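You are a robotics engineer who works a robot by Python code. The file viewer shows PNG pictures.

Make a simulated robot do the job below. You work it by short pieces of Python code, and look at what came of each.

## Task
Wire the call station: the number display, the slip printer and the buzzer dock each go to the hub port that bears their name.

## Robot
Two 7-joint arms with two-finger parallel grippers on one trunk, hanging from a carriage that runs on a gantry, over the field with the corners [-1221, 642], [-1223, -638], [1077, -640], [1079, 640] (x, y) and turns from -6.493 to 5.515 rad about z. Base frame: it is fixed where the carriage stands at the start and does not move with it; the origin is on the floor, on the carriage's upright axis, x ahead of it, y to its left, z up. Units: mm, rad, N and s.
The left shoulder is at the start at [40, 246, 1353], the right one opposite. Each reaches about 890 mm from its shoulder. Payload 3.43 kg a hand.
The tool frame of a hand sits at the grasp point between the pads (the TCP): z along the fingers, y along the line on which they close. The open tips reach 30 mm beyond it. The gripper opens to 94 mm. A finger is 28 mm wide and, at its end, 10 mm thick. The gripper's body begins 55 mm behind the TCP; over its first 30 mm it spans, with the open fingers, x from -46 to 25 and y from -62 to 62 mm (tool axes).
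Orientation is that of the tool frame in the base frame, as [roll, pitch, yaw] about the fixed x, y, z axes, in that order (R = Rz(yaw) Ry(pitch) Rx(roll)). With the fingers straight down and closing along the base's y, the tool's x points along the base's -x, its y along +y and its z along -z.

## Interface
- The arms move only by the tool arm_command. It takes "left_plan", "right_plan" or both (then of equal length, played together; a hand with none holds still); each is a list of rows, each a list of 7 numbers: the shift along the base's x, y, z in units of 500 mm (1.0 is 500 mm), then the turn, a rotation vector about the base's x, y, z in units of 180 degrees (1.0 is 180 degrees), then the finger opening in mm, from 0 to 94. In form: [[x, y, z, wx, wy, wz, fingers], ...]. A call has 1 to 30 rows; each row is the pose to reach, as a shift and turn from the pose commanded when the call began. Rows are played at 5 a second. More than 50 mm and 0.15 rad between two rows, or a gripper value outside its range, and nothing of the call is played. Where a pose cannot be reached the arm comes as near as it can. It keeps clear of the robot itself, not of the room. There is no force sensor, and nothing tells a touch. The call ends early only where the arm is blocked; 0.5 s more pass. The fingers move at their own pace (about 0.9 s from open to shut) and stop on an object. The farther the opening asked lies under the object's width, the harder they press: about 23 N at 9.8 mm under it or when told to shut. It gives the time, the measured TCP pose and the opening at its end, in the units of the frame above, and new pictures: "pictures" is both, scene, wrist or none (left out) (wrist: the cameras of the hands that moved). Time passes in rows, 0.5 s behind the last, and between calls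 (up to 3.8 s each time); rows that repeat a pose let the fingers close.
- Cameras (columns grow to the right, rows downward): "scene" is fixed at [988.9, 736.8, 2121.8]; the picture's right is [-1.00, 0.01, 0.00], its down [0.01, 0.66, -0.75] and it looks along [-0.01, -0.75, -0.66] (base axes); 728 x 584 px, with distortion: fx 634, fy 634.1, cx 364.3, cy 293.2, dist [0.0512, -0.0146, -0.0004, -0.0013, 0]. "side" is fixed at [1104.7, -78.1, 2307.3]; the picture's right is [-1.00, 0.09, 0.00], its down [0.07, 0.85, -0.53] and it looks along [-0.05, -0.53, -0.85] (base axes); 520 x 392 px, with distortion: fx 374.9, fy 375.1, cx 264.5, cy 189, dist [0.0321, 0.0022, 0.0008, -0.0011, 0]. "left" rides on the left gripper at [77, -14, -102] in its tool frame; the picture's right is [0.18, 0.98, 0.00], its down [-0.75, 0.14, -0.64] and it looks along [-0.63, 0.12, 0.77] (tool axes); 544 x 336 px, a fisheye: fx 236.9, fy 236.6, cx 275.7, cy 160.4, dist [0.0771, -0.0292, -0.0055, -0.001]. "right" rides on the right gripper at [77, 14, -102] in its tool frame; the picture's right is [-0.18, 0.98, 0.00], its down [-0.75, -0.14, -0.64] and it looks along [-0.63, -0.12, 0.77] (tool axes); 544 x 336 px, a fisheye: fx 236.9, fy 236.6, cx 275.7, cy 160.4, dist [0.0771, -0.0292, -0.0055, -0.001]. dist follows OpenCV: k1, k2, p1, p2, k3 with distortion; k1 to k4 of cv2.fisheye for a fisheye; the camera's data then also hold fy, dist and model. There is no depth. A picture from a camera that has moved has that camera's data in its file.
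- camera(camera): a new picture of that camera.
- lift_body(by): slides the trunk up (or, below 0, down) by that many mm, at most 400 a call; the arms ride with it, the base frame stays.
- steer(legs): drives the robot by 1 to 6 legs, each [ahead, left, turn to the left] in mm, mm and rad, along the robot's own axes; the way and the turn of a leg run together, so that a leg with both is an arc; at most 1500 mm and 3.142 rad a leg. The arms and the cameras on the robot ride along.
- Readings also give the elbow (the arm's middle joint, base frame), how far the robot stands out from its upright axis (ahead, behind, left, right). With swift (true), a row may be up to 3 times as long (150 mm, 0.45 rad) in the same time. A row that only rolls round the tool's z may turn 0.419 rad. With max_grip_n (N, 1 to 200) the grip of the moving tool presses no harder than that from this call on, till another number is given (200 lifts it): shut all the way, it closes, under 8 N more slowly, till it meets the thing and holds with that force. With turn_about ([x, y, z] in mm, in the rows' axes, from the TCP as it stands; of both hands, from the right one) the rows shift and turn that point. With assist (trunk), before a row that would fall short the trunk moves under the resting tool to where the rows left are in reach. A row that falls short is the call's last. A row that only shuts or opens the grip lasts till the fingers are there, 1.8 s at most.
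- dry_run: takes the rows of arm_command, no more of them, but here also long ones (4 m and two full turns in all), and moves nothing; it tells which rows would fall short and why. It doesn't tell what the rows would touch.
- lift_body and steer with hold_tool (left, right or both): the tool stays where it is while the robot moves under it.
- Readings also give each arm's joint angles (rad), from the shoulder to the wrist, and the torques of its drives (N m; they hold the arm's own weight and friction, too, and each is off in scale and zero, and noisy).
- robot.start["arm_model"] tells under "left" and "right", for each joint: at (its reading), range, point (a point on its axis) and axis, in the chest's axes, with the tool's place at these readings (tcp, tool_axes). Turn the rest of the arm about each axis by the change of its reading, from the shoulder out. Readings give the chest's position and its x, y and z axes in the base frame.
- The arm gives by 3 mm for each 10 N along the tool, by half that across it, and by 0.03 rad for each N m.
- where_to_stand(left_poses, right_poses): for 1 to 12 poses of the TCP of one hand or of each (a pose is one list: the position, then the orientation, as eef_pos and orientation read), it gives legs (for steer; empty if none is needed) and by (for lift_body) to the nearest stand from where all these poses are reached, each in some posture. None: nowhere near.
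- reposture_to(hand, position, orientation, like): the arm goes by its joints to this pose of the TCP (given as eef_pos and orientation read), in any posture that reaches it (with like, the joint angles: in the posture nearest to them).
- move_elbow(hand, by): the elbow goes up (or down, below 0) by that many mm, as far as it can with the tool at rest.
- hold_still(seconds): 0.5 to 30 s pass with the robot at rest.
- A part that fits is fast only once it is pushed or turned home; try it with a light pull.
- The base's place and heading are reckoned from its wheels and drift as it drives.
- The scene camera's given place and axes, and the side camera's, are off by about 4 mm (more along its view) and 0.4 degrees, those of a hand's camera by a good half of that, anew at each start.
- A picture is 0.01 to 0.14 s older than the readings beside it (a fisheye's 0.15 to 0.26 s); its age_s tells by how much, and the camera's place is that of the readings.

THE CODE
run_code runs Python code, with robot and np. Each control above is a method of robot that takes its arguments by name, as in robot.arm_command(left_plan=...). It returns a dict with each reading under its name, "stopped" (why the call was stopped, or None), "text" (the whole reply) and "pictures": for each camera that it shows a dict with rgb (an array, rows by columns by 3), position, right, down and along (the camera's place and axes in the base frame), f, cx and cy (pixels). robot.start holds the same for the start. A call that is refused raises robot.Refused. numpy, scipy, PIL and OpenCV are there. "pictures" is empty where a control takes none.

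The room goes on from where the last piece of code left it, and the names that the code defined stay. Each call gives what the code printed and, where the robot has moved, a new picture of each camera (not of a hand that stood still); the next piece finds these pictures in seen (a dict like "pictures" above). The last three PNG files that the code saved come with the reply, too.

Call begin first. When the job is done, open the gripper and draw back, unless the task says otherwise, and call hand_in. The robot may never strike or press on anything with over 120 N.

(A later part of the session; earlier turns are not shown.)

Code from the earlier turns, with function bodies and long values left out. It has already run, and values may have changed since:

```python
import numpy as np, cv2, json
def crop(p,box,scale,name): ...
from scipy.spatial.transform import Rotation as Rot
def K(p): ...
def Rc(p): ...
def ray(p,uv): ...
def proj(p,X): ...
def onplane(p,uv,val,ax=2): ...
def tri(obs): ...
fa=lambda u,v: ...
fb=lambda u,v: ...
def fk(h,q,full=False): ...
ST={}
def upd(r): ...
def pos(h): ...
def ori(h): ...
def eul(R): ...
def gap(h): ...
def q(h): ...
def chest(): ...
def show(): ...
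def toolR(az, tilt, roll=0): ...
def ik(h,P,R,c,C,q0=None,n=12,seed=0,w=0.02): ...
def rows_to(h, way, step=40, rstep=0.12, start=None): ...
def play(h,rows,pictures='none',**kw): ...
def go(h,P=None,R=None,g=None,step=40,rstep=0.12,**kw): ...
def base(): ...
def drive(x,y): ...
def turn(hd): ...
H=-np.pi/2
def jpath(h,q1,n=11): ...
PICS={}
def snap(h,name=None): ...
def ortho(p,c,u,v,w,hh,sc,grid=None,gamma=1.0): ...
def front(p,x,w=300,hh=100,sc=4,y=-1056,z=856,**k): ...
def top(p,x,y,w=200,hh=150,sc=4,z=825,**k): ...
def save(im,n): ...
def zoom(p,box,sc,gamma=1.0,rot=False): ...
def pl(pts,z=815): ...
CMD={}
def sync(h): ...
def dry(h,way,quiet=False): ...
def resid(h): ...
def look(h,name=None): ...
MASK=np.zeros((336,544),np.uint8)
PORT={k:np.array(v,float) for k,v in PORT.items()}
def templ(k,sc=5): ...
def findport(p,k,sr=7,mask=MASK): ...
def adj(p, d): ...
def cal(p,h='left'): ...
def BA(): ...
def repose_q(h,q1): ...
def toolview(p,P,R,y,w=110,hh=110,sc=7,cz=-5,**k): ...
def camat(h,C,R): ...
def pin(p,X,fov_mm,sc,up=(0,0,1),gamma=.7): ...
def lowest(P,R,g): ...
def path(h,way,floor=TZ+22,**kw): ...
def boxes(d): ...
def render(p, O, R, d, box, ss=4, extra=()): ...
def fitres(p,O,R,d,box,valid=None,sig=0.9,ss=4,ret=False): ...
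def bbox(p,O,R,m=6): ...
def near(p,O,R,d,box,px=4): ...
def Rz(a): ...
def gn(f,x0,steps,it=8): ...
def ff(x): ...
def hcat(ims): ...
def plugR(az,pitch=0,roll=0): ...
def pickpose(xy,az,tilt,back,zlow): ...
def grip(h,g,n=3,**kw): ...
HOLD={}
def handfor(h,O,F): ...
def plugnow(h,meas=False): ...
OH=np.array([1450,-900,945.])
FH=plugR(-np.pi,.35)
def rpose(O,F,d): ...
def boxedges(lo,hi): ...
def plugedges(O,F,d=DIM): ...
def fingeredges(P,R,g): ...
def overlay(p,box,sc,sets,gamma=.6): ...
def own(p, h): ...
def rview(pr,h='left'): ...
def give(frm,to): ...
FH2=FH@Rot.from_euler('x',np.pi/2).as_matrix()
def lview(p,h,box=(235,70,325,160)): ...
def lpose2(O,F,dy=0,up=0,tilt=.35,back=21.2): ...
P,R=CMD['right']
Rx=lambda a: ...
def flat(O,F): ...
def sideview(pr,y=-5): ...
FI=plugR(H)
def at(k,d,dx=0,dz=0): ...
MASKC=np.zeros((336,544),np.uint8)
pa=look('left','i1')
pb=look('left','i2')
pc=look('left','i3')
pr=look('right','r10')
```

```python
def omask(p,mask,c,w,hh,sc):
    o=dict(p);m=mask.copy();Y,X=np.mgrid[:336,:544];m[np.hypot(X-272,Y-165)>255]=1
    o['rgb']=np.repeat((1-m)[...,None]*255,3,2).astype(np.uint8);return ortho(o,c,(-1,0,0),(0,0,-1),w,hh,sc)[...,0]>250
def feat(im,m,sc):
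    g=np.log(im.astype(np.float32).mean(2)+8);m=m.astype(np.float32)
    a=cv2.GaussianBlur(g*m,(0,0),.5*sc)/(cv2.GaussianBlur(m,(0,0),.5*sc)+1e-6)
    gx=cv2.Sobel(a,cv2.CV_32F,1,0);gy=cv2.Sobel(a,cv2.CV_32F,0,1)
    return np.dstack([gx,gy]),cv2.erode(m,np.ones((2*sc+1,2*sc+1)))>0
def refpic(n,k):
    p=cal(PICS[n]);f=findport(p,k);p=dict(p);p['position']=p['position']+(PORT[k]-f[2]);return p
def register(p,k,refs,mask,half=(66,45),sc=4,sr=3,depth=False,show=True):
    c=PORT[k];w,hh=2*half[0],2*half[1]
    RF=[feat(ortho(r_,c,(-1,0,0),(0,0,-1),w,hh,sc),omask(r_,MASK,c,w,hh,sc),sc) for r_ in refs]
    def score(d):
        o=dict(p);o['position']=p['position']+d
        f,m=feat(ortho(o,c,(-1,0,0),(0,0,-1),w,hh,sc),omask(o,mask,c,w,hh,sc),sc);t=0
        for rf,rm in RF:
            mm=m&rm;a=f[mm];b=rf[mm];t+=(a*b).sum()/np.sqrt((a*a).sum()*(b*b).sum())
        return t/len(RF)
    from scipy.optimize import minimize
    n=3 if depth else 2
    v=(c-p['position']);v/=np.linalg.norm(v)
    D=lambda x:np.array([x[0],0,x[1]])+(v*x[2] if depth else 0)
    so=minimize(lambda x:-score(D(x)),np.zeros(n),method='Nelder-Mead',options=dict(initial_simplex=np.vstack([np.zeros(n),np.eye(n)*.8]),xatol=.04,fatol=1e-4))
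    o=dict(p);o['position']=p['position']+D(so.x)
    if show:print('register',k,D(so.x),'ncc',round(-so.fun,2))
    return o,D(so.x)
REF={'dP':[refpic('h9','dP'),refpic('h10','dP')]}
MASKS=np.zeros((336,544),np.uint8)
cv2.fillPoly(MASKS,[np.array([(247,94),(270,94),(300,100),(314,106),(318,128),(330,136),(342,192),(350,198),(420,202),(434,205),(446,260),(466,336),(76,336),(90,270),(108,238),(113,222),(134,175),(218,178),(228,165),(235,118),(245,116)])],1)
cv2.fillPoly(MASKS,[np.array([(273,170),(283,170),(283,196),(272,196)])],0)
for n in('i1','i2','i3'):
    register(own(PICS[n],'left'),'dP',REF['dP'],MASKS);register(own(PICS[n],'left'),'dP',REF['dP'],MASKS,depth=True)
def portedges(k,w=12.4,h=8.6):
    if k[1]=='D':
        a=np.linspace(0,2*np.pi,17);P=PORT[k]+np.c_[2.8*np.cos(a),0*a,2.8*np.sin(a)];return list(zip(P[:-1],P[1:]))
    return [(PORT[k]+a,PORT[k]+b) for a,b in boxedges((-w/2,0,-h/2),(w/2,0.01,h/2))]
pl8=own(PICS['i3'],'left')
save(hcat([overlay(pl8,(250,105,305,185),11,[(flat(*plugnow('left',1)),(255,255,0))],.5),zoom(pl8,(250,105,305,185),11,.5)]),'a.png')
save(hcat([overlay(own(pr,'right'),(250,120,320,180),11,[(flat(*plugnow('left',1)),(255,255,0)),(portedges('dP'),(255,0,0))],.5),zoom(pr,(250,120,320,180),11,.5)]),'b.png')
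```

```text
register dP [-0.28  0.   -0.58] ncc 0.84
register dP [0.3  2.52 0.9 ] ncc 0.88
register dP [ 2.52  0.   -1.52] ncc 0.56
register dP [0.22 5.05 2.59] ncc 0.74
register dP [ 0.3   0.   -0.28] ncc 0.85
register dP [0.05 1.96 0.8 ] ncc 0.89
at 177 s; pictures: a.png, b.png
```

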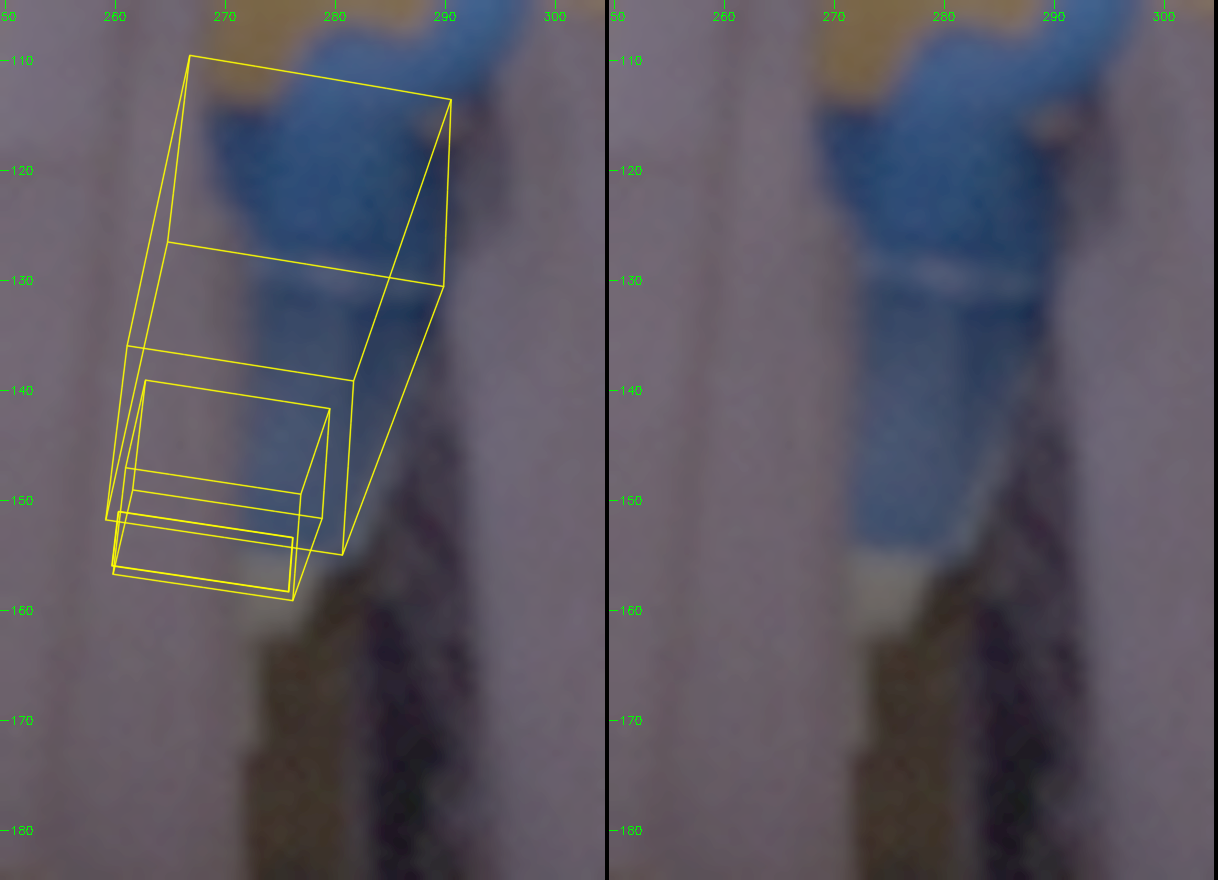

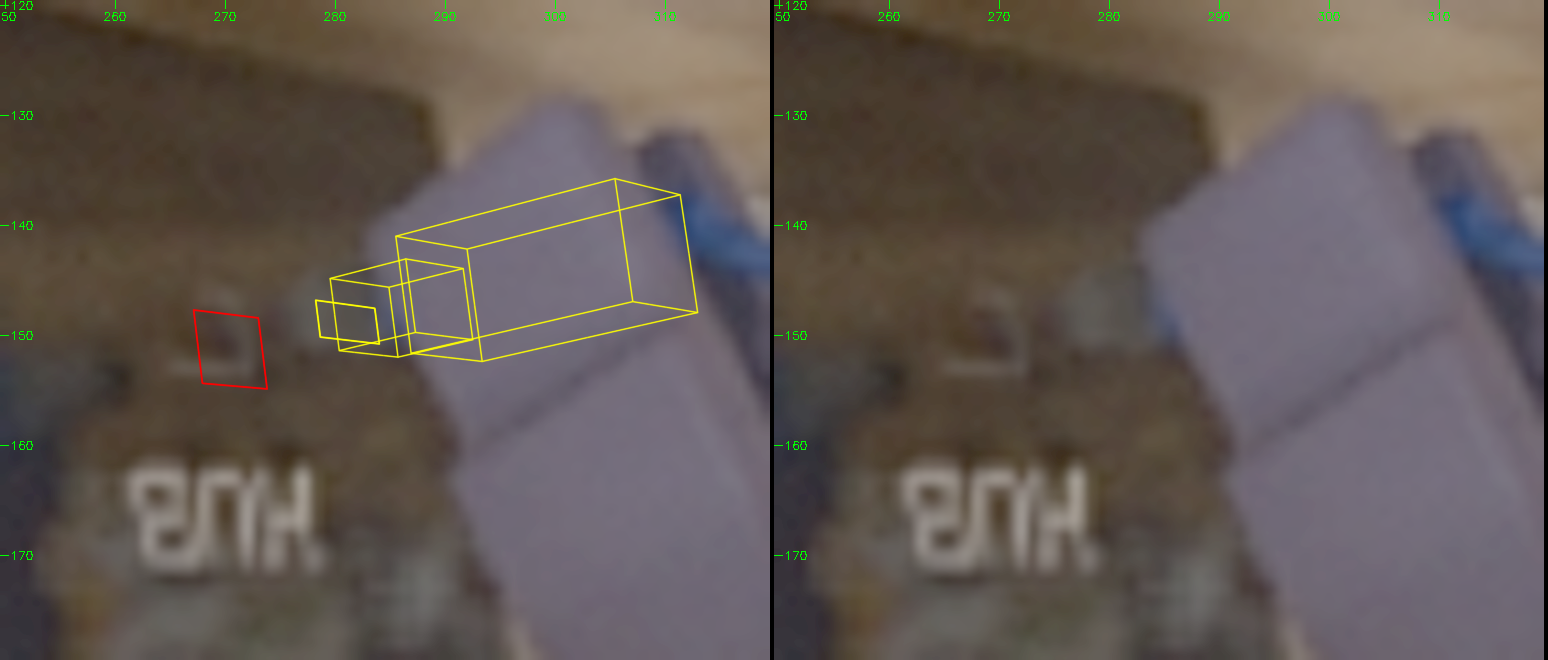

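```python
OWN2=np.array([-.75,-1.35,0,0,0,0])
def own2(p): return adj(own(p,'left'),OWN2)
def measure(k,mask=None,name=None,half=(66,45),edges=None):
    p=look('left',name);o,D=register(own2(p),k,REF[k],MASKS if mask is None else mask,half=half)
    O,F=plugnow('left',1);e=O+D+F[:,0]*(12.5 if k[1]!='D' else 9)-PORT[k]
    print('nose error',e,'resid',resid('left'))
    E=(edges or flat)(O+D,F)
    return e,hcat([overlay(o,(245,105,315,200),8,[(E,(255,255,0)),(portedges(k),(255,0,0))],.5),zoom(o,(245,105,315,200),8,.5)])
COR=np.array([-1.8,0,-1.1])
def to(k,d,step=5,g=0): return path('left',[(*at(k,d,COR[0],COR[2]),g)],step=step,floor=812,check=False)
to('dP',16);e,im=measure('dP',name='i4');save(im,'a.png')
pr=look('right','r11')
save(hcat([overlay(own(pr,'right'),(245,125,305,175),12,[(flat(*plugnow('left',1)),(255,255,0)),(portedges('dP'),(255,0,0))],.5),zoom(pr,(245,125,305,175),12,.5)]),'b.png')
```

```text
register dP [1.8  0.   0.34] ncc 0.76
nose error [-0.28  2.5  -0.64] resid [-0.23 -1.06  0.24  3.    1.5  -0.34]
at 179 s; pictures: scene, left, side, a.png, b.png
```

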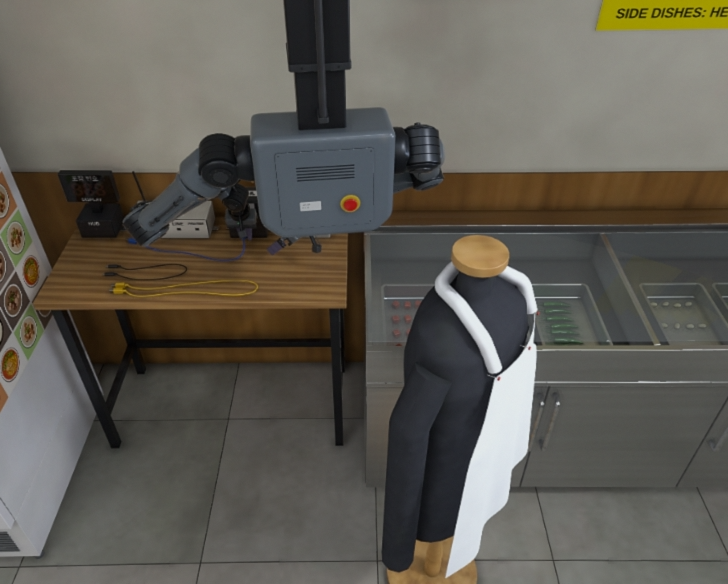

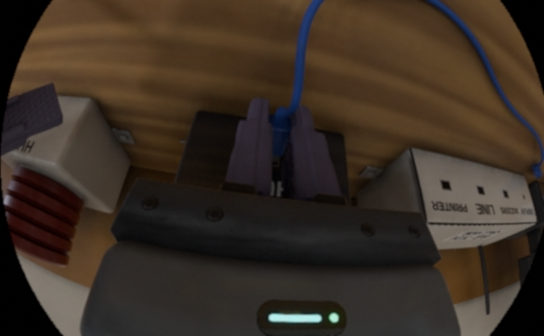

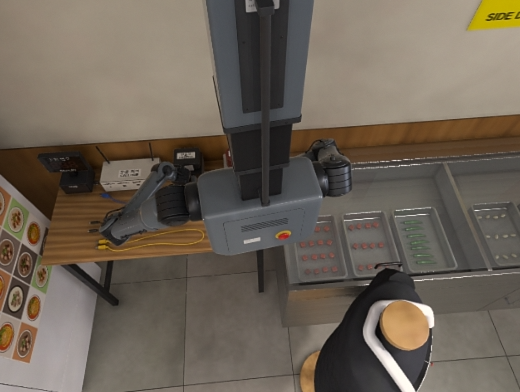

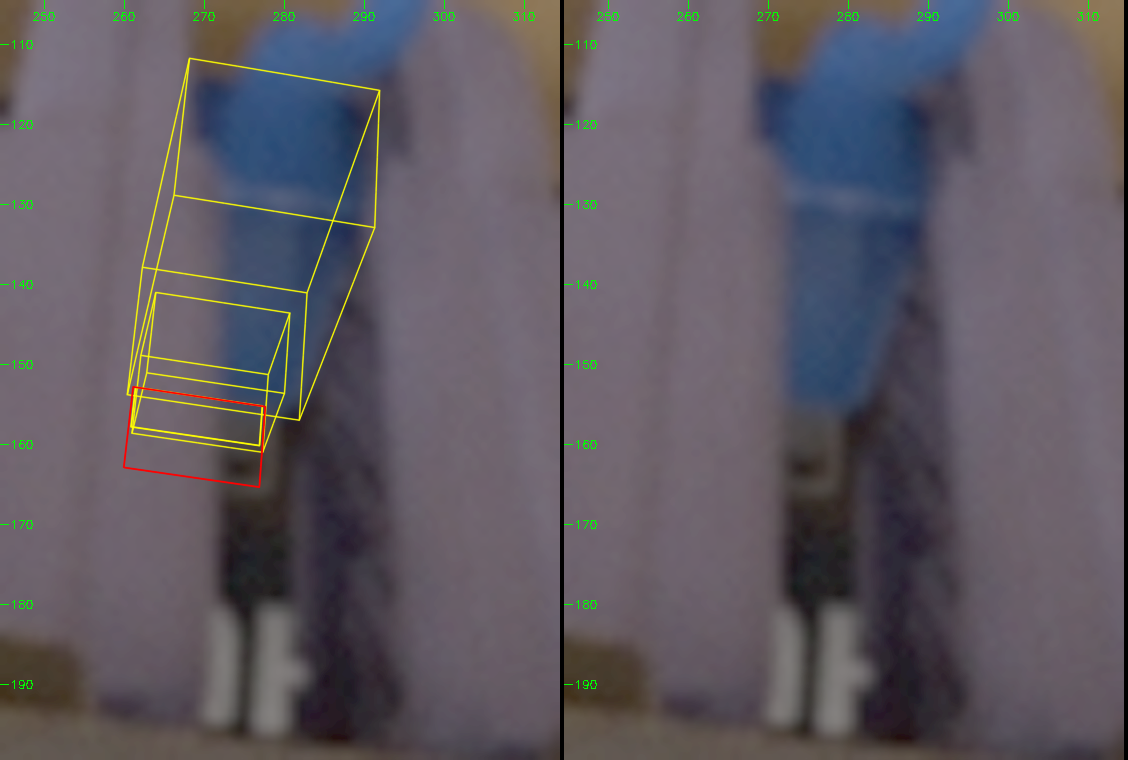

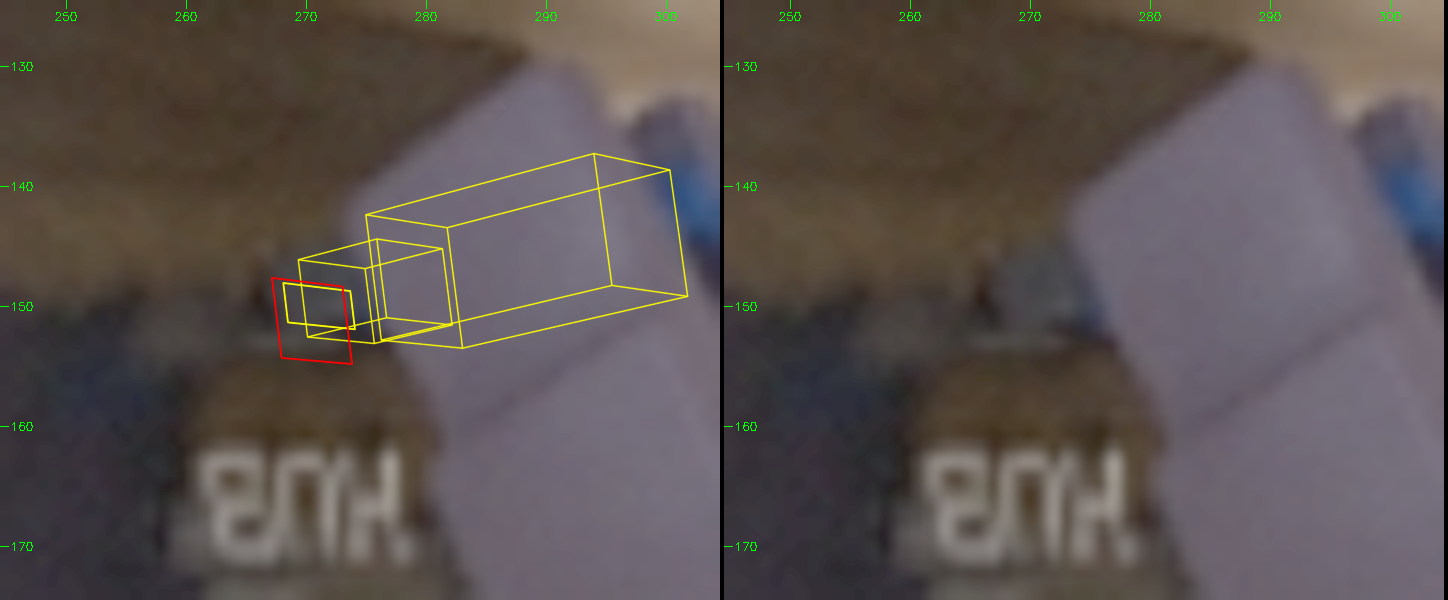

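```python
COR+=[.2,0,.4]
def tq(h='left'): return np.array(ST[h+'_joint torques'])
ims=[]
for d in(9,3):
    to('dP',d,step=2);e,im=measure('dP');print(d,tq());ims.append(im[:,:560])
    if resid('left')[1]>2.5:break
pr=look('right','r12')
save(hcat(ims),'a.png')
save(zoom(pr,(245,125,305,175),12,.5),'b.png')
```

```text
register dP [2.33 0.   0.65] ncc 0.76
nose error [ 0.41 -3.2  -1.34] resid [-0.43  0.14 -0.96  8.   -0.55  2.4 ]
9 [13.76  5.75  8.91  6.88  1.33 -0.06  0.01]
register dP [1.19 0.   0.11] ncc 0.78
nose error [ 0.4  -7.   -1.08] resid [ 0.57  2.24  0.04 13.01 -3.36  4.41]
3 [16.01  4.98  9.91  8.11  2.06  0.05  0.02]
at 183 s; pictures: scene, left, side, a.png, b.png
```

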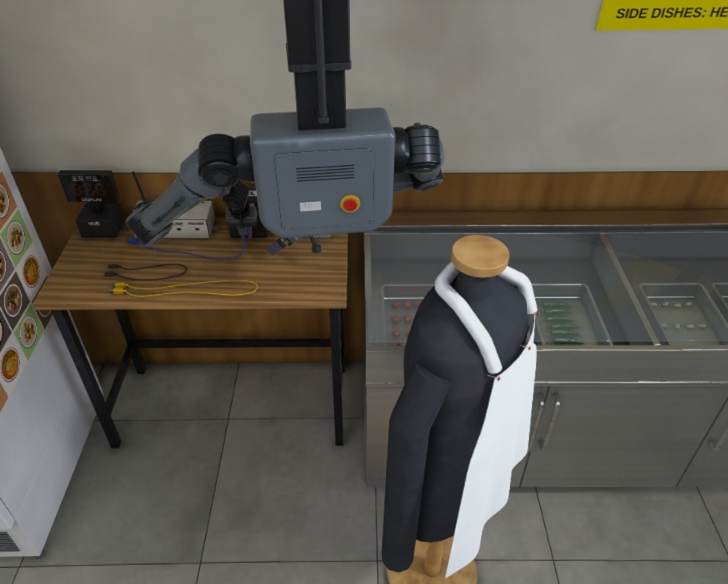

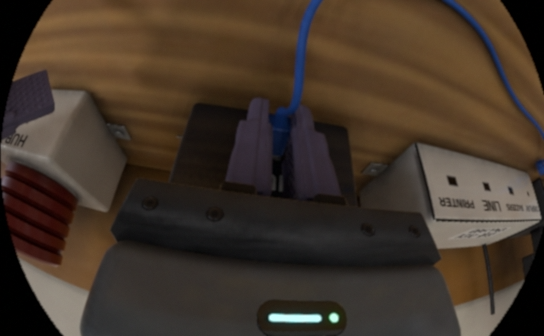

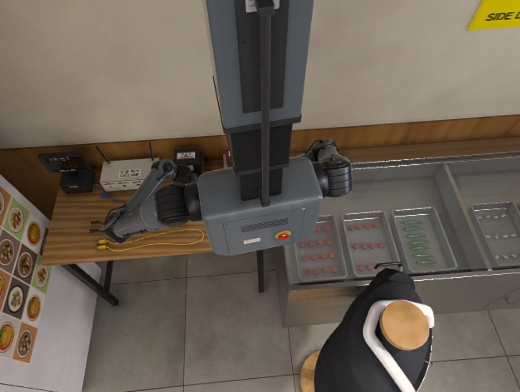

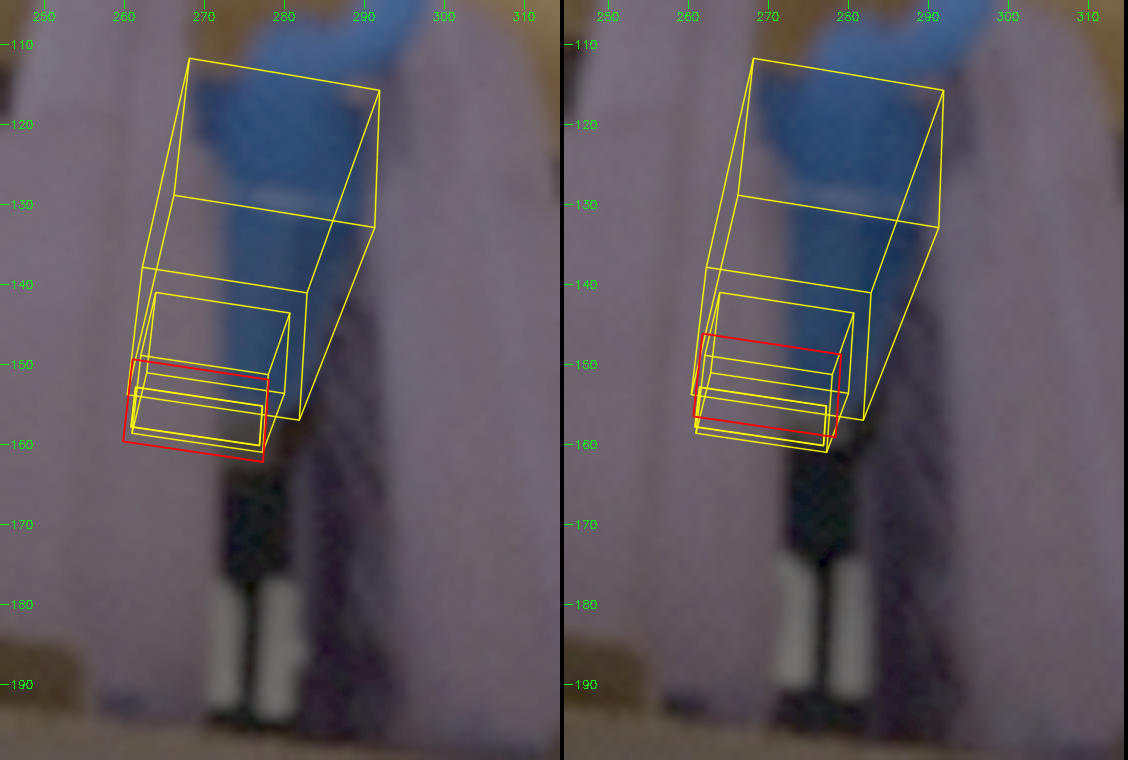

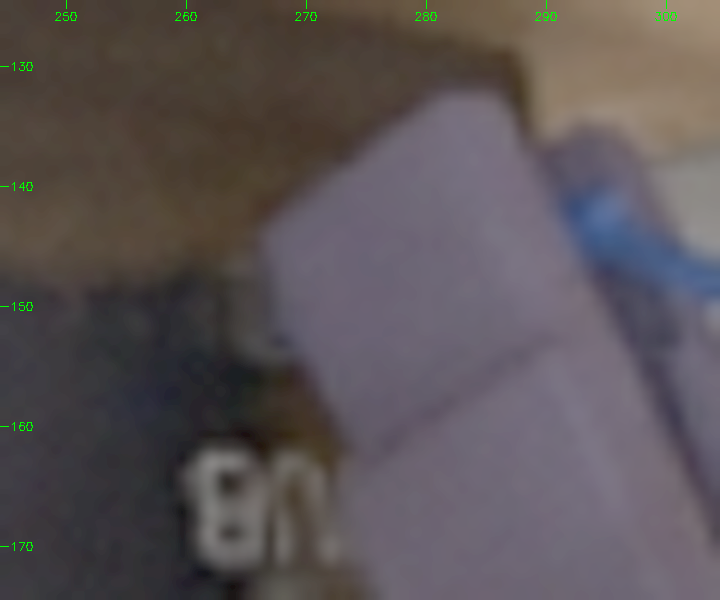

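```python
def depthnow(k,mask=None,half=(66,45)):
    # depth from the picture, taking the plug to be on the port's axis
    p=look('left');o,D=register(own2(p),k,REF[k],MASKS if mask is None else mask,half=half,show=False)
    O,F=plugnow('left',1);O=O+D;v=PORT[k]-o['position']
    return p,O-PORT[k],(O[1]-PORT[k][1])-(O[2]-PORT[k][2])*v[1]/v[2]
ims=[]
for d in(1,-1,-3,-5):
    to('dP',d,step=1);p,e,dd=depthnow('dP');print(d,e,round(dd,2),resid('left'),tq());ims.append(zoom(p,(255,110,300,195),7,.5))
    if resid('left')[1]>5.5:break
pr=look('right','r13')
save(hcat(ims),'a.png')
save(zoom(pr,(245,125,305,175),12,.5),'b.png')
```

```text
1 [ 0.42  3.86 -1.43] 6.06 [ 0.57  2.64 -0.96 11.   -2.43  2.08] [15.69  5.18 10.02  7.43  2.24  0.   -0.03]
-1 [ 0.48  3.54 -1.34] 5.59 [ 0.57  4.24 -0.76 15.   -3.38  1.41] [17.06  4.89 10.71  7.    2.61 -0.13 -0.06]
-3 [ 0.38  3.28 -1.09] 4.92 [ 0.57  5.94 -0.96 17.   -3.38  1.41] [17.39  4.96 11.23  7.07  2.92 -0.22 -0.01]
at 187 s; pictures: scene, side, a.png, b.png
```

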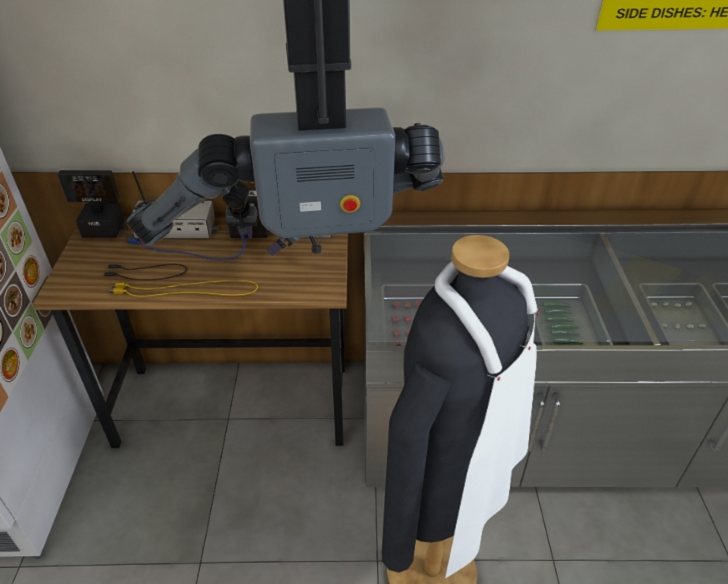

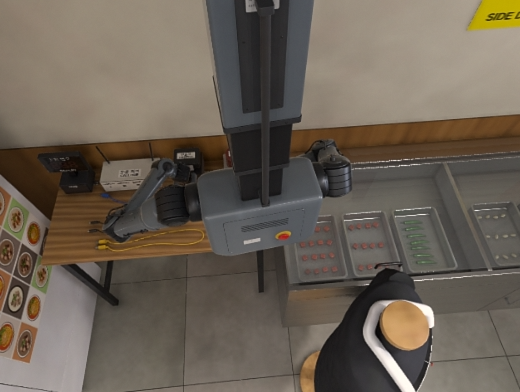

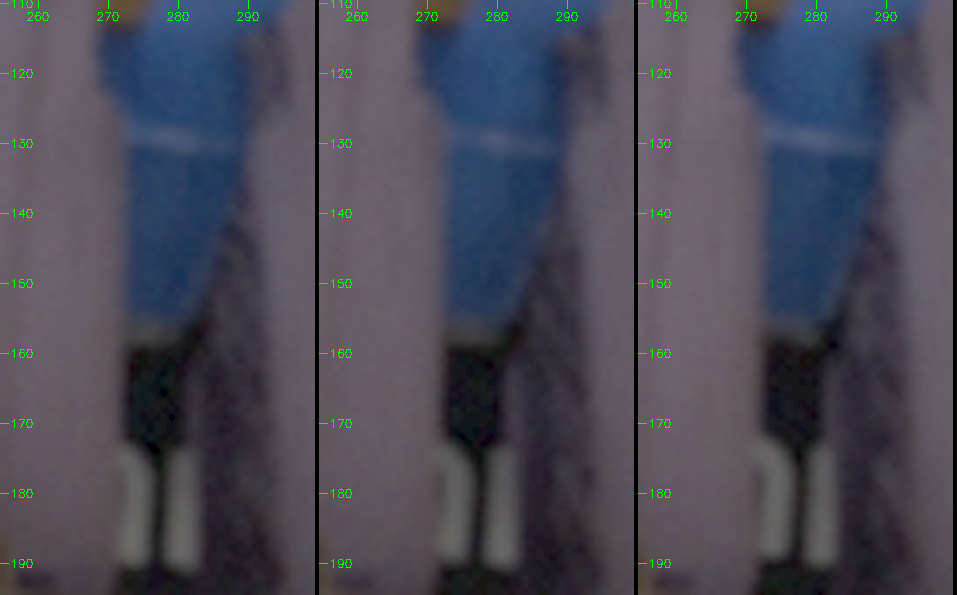

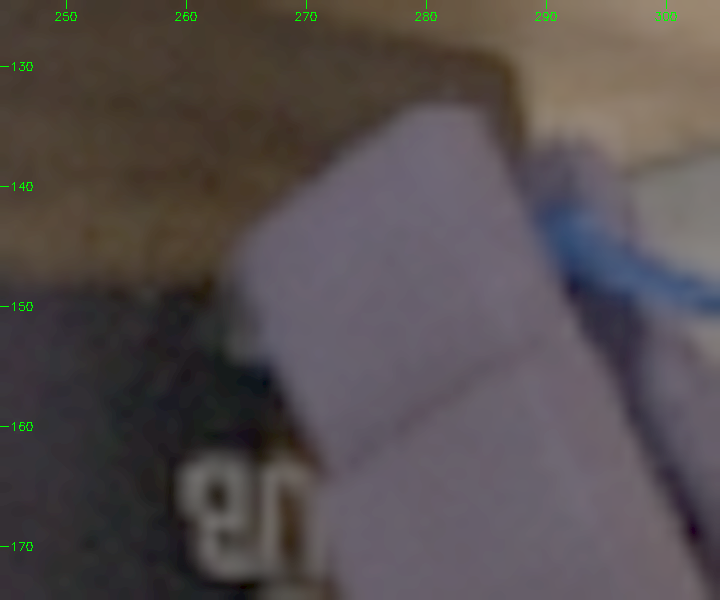

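```python
def jac(h,X):
    c,C=chest();q0=q(h);P,T=fk(h,q0);loc=T.T@(C.T@(X-c)-P);J=[]
    for i in range(7):
        d=np.zeros(7);d[i]=1e-4;P2,T2=fk(h,q0+d);J.append(C@((P2+T2@loc)-(P+T@loc))/1e-4/1000)
    return np.array(J)
def force(t0,h='left'):
    J=jac(h,plugnow(h,1)[0]);w=np.array([1,1,1,1,4,4,4.]);return np.linalg.lstsq(J*w[:,None],(tq(h)-t0)*w,rcond=None)[0]
T0=np.array([13.76,5.75,8.91,6.88,1.33,-0.06,0.01]);print(force(T0),jac('left',plugnow('left',1)[0]))
ims=[]
for d in(-5,-7,-9,-11):
    to('dP',d,step=1);p,e,dd=depthnow('dP');F_=force(T0);print(d,e,round(dd,2),resid('left'),'F',F_,gap('left'));ims.append(zoom(p,(255,110,300,195),7,.5))
    if np.linalg.norm(F_)>20 or e[1]<1 or resid('left')[1]>9.5:break
pr=look('right','r13')
save(hcat(ims),'a.png')
save(zoom(pr,(245,125,305,175),12,.5),'b.png')
```

```text
[-0.82 -8.63 -1.47] [[ 0.06 -0.5   0.42]
 [ 0.6   0.07 -0.  ]
 [ 0.22 -0.34  0.3 ]
 [-0.35 -0.03  0.28]
 [-0.03 -0.19  0.08]
 [-0.21  0.04 -0.02]
 [ 0.02 -0.    0.  ]]
-5 [ 0.46 -0.16 -0.78] 1.0 [ 1.07  4.64 -0.36 10.   -2.43  2.08] F [-0.23 -7.03 -2.81] 13.9
at 188 s; pictures: scene, left, side, a.png, b.png
```

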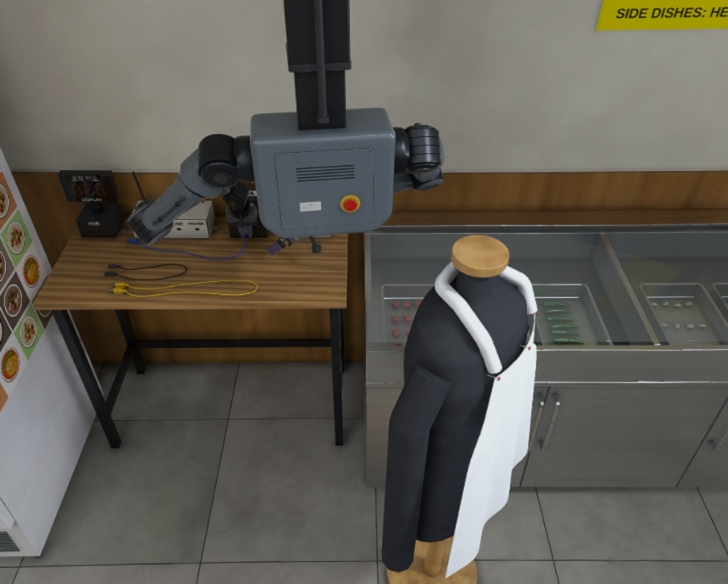

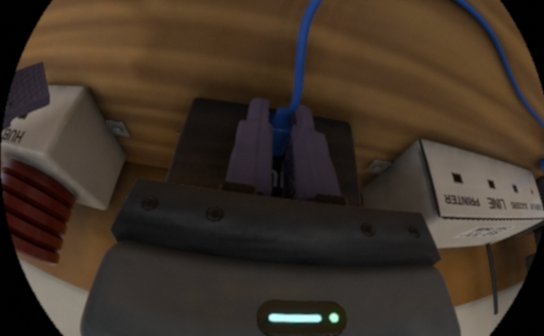

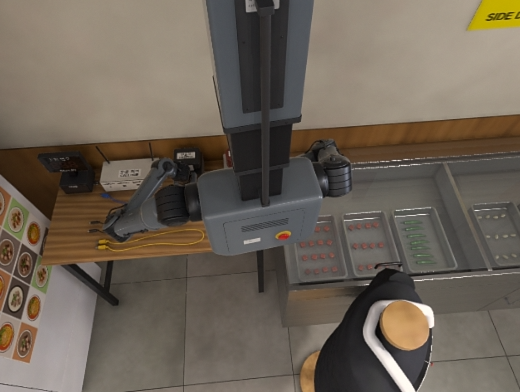

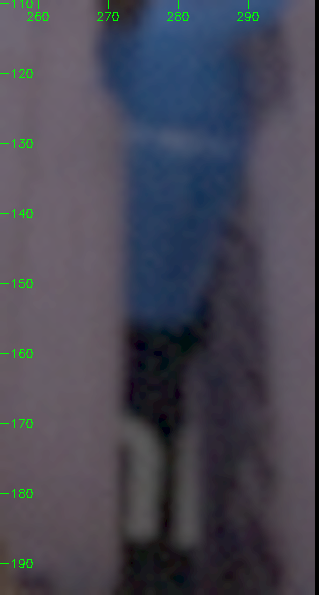

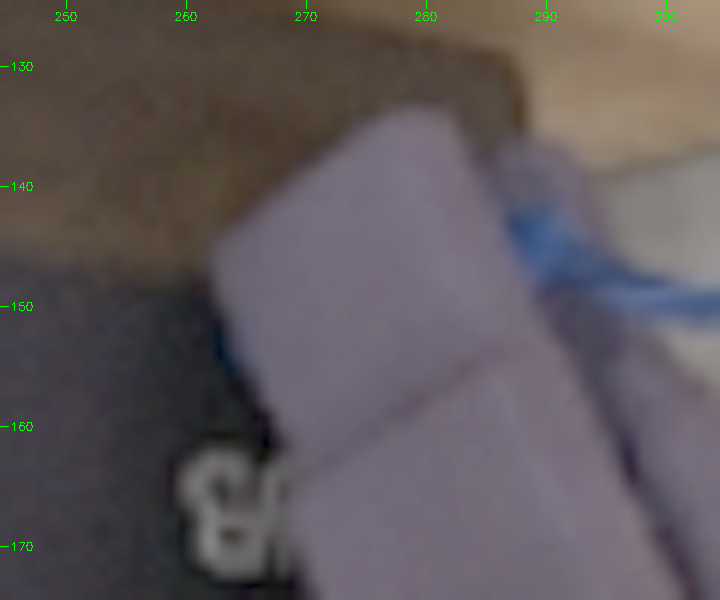

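```python
for d in(-8,0,3,-4,-1):
    to('dP',d,step=1.5);p,e,dd=depthnow('dP');print(d,e,round(dd,2),resid('left'),'F',force(T0))
```

```text
-8 [ 0.4  -0.2  -0.79] 0.96 [ 1.07  7.54 -0.26 13.   -0.57 -1.6 ] F [ -0.32 -12.03  -3.96]
0 [ 0.43 -0.22 -0.72] 0.86 [ 0.97 -0.36 -0.46  7.   -2.43  2.08] F [-1.27  0.73  0.77]
3 [ 0.39 -0.06 -0.58] 0.81 [ 0.87 -3.16 -0.56  5.   -2.43  4.09] F [-1.19  7.75  3.99]
-4 [ 0.35 -0.14 -0.73] 0.95 [ 0.87  3.64 -0.36 11.   -3.37  3.42] F [-2.19 -0.95  3.72]
-1 [ 0.4  -0.14 -0.7 ] 0.89 [ 0.87  0.64 -0.36 11.01 -5.24  7.09] F [-1.82  1.06  2.49]
at 195 s; pictures: scene, side
```

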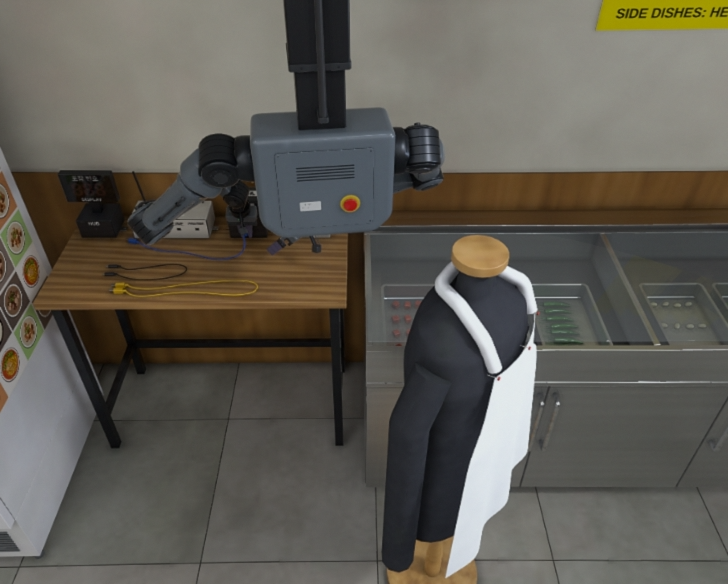

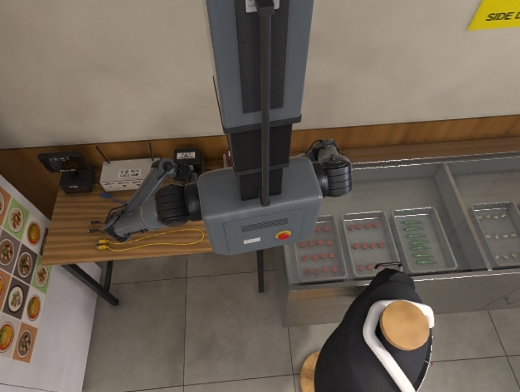

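```python
def release(g=36,up=55):
    grip('left',g);P,R=CMD['left'];path('left',[(P+[0,4,0]-R[:,2]*20,R,g),(P+[0,10,0]-R[:,2]*up,R,g)],step=12,floor=812)
release();p=look('left','d1');pr=look('right','r14');show()
save(hcat([zoom(p,(225,60,325,160),7,.5),zoom(pr,(235,110,315,190),8,.5)]),'a.png')
```

```text
left [ 1370.3 -1009.    911.3] [3.14 0.34 1.57] gap 36.0 q [ 0.35  0.87 -0.67  2.05 -1.33 -0.88  2.07] elb [1578.4, -716.7, 1133.9]
right [1235.6 -960.   871.2] [-3.14  0.75  2.65] gap 94.0 q [ 0.88  0.33 -1.82  1.82 -0.16 -0.83  1.25] elb [785.2, -961.1, 1126.2]
base [1072.0, -632.2, -1.449] chest [1072.9, -634.1, 1341.0] out [433.0, 94.0, 577.0, 391.0] t 199.4
at 199 s; pictures: scene, left, side, a.png
```

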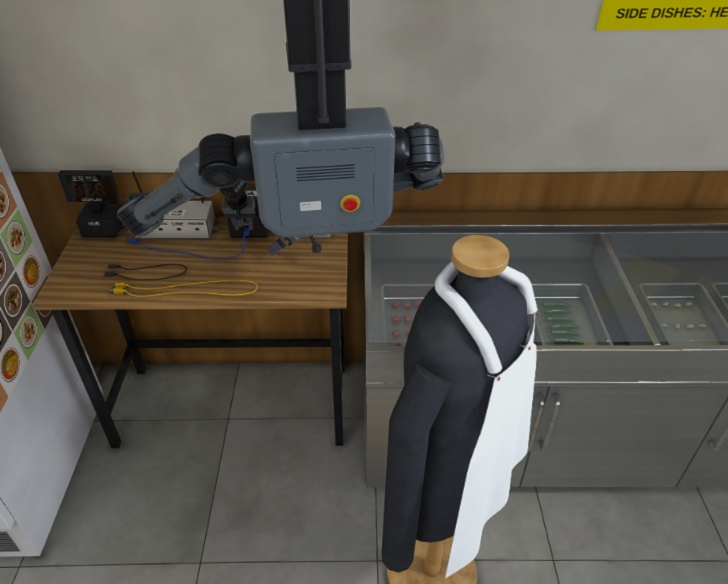

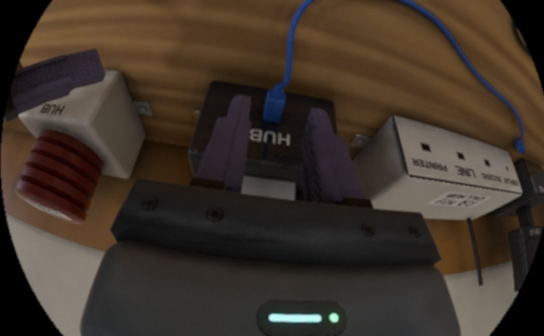

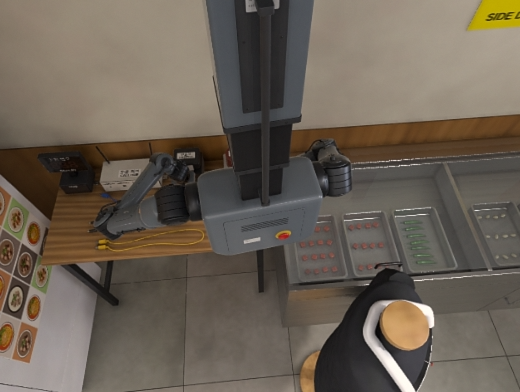

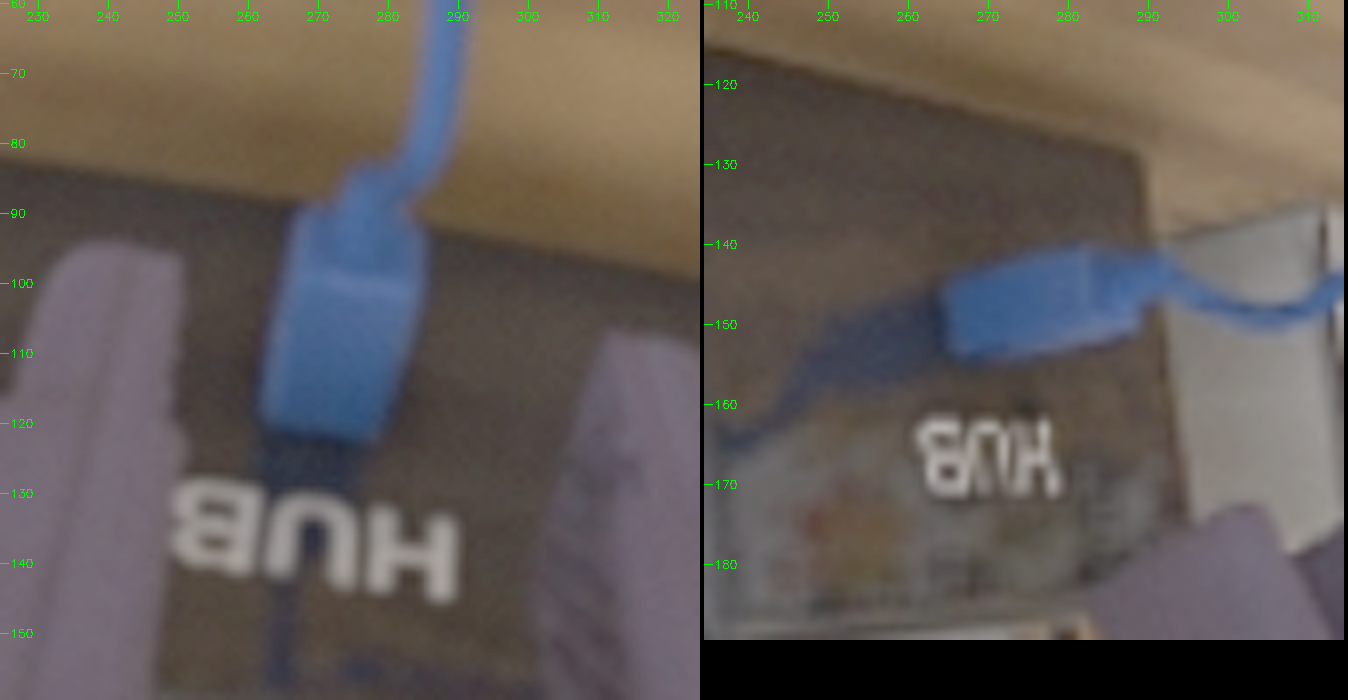

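```python
path('right',[((1260,-920,950),toolR(-.2,.8),94),((1290,-900,975),toolR(0,.9),60)])
path('left',[((1420,-970,940),toolR(H,.35),60),((1700,-970,900),toolR(H,.2),80),((1765,-1000,865),toolR(H,.1),80)]);look('left','b8')
path('left',[((1755,-990,880),toolR(-.6,.1),80)]);look('left','b9');show()
save(hcat([top(cal(PICS[n]),1745,-1030,110,90,7,z=816,grid=10,gamma=.6) for n in('b8','b9')]),'a.png')
```

```text
left [1756.4 -990.4  878.4] [-3.14  0.1   2.54] gap 80.0 q [ 0.53  1.09 -0.56  1.   -1.26 -0.4   2.03] elb [1629.1, -719.7, 1208.1]
right [1289.5 -898.9  976.6] [3.14 0.9  3.13] gap 60.0 q [ 1.02  0.29 -1.73  1.96 -0.4  -0.54  1.19] elb [803.2, -990.1, 1163.6]
base [1072.0, -632.2, -1.449] chest [1072.9, -634.1, 1340.7] out [485.0, 94.0, 706.0, 374.0] t 206.9
at 207 s; pictures: scene, right, left, side, a.png
```

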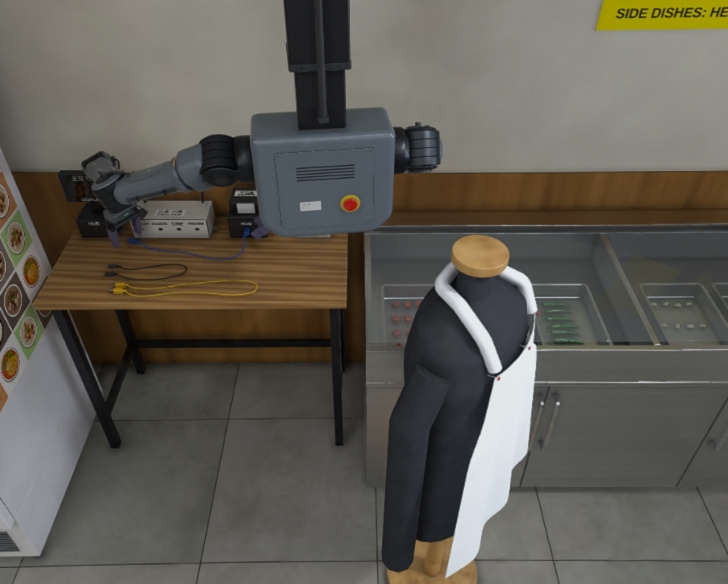

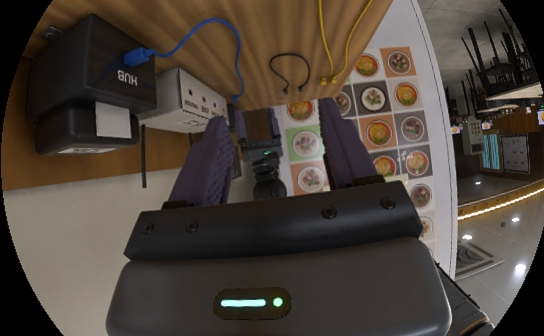

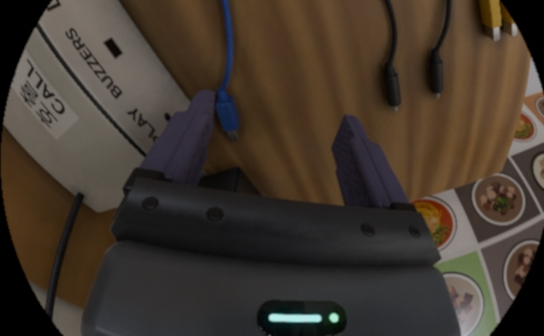

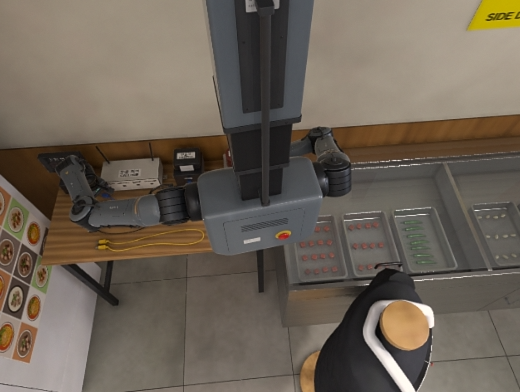

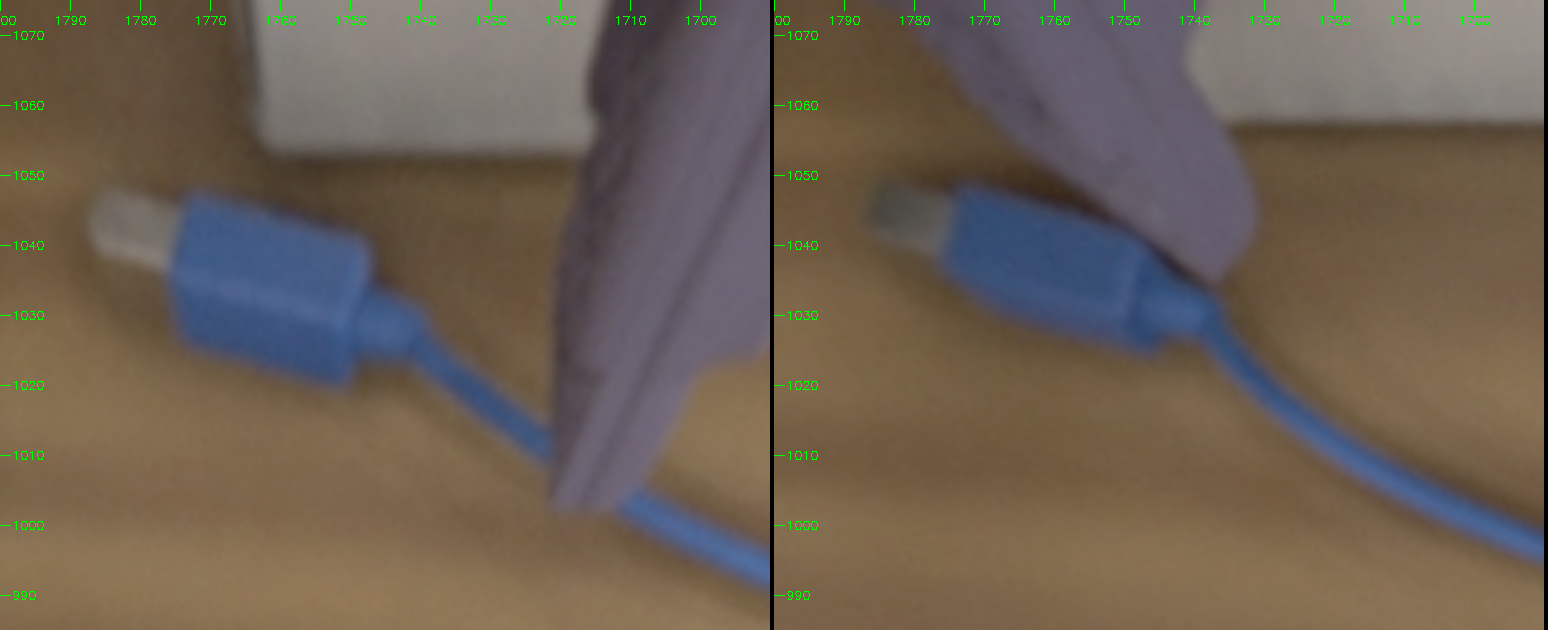

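```python
P,R=pickpose((1711,-1007),-0.52,0.05,0,805)
path('left',[(P+[0,0,30],R,24)]);path('left',[(P,R,24)],floor=803,step=8)
pa=look('left')
grip('left',1);print(gap('left'));pb=look('left')
save(hcat([zoom(p,(225,60,335,190),6,.6) for p in(pa,pb)]),'a.png')
```

```text
3.4
at 211 s; pictures: scene, left, side, a.png
```

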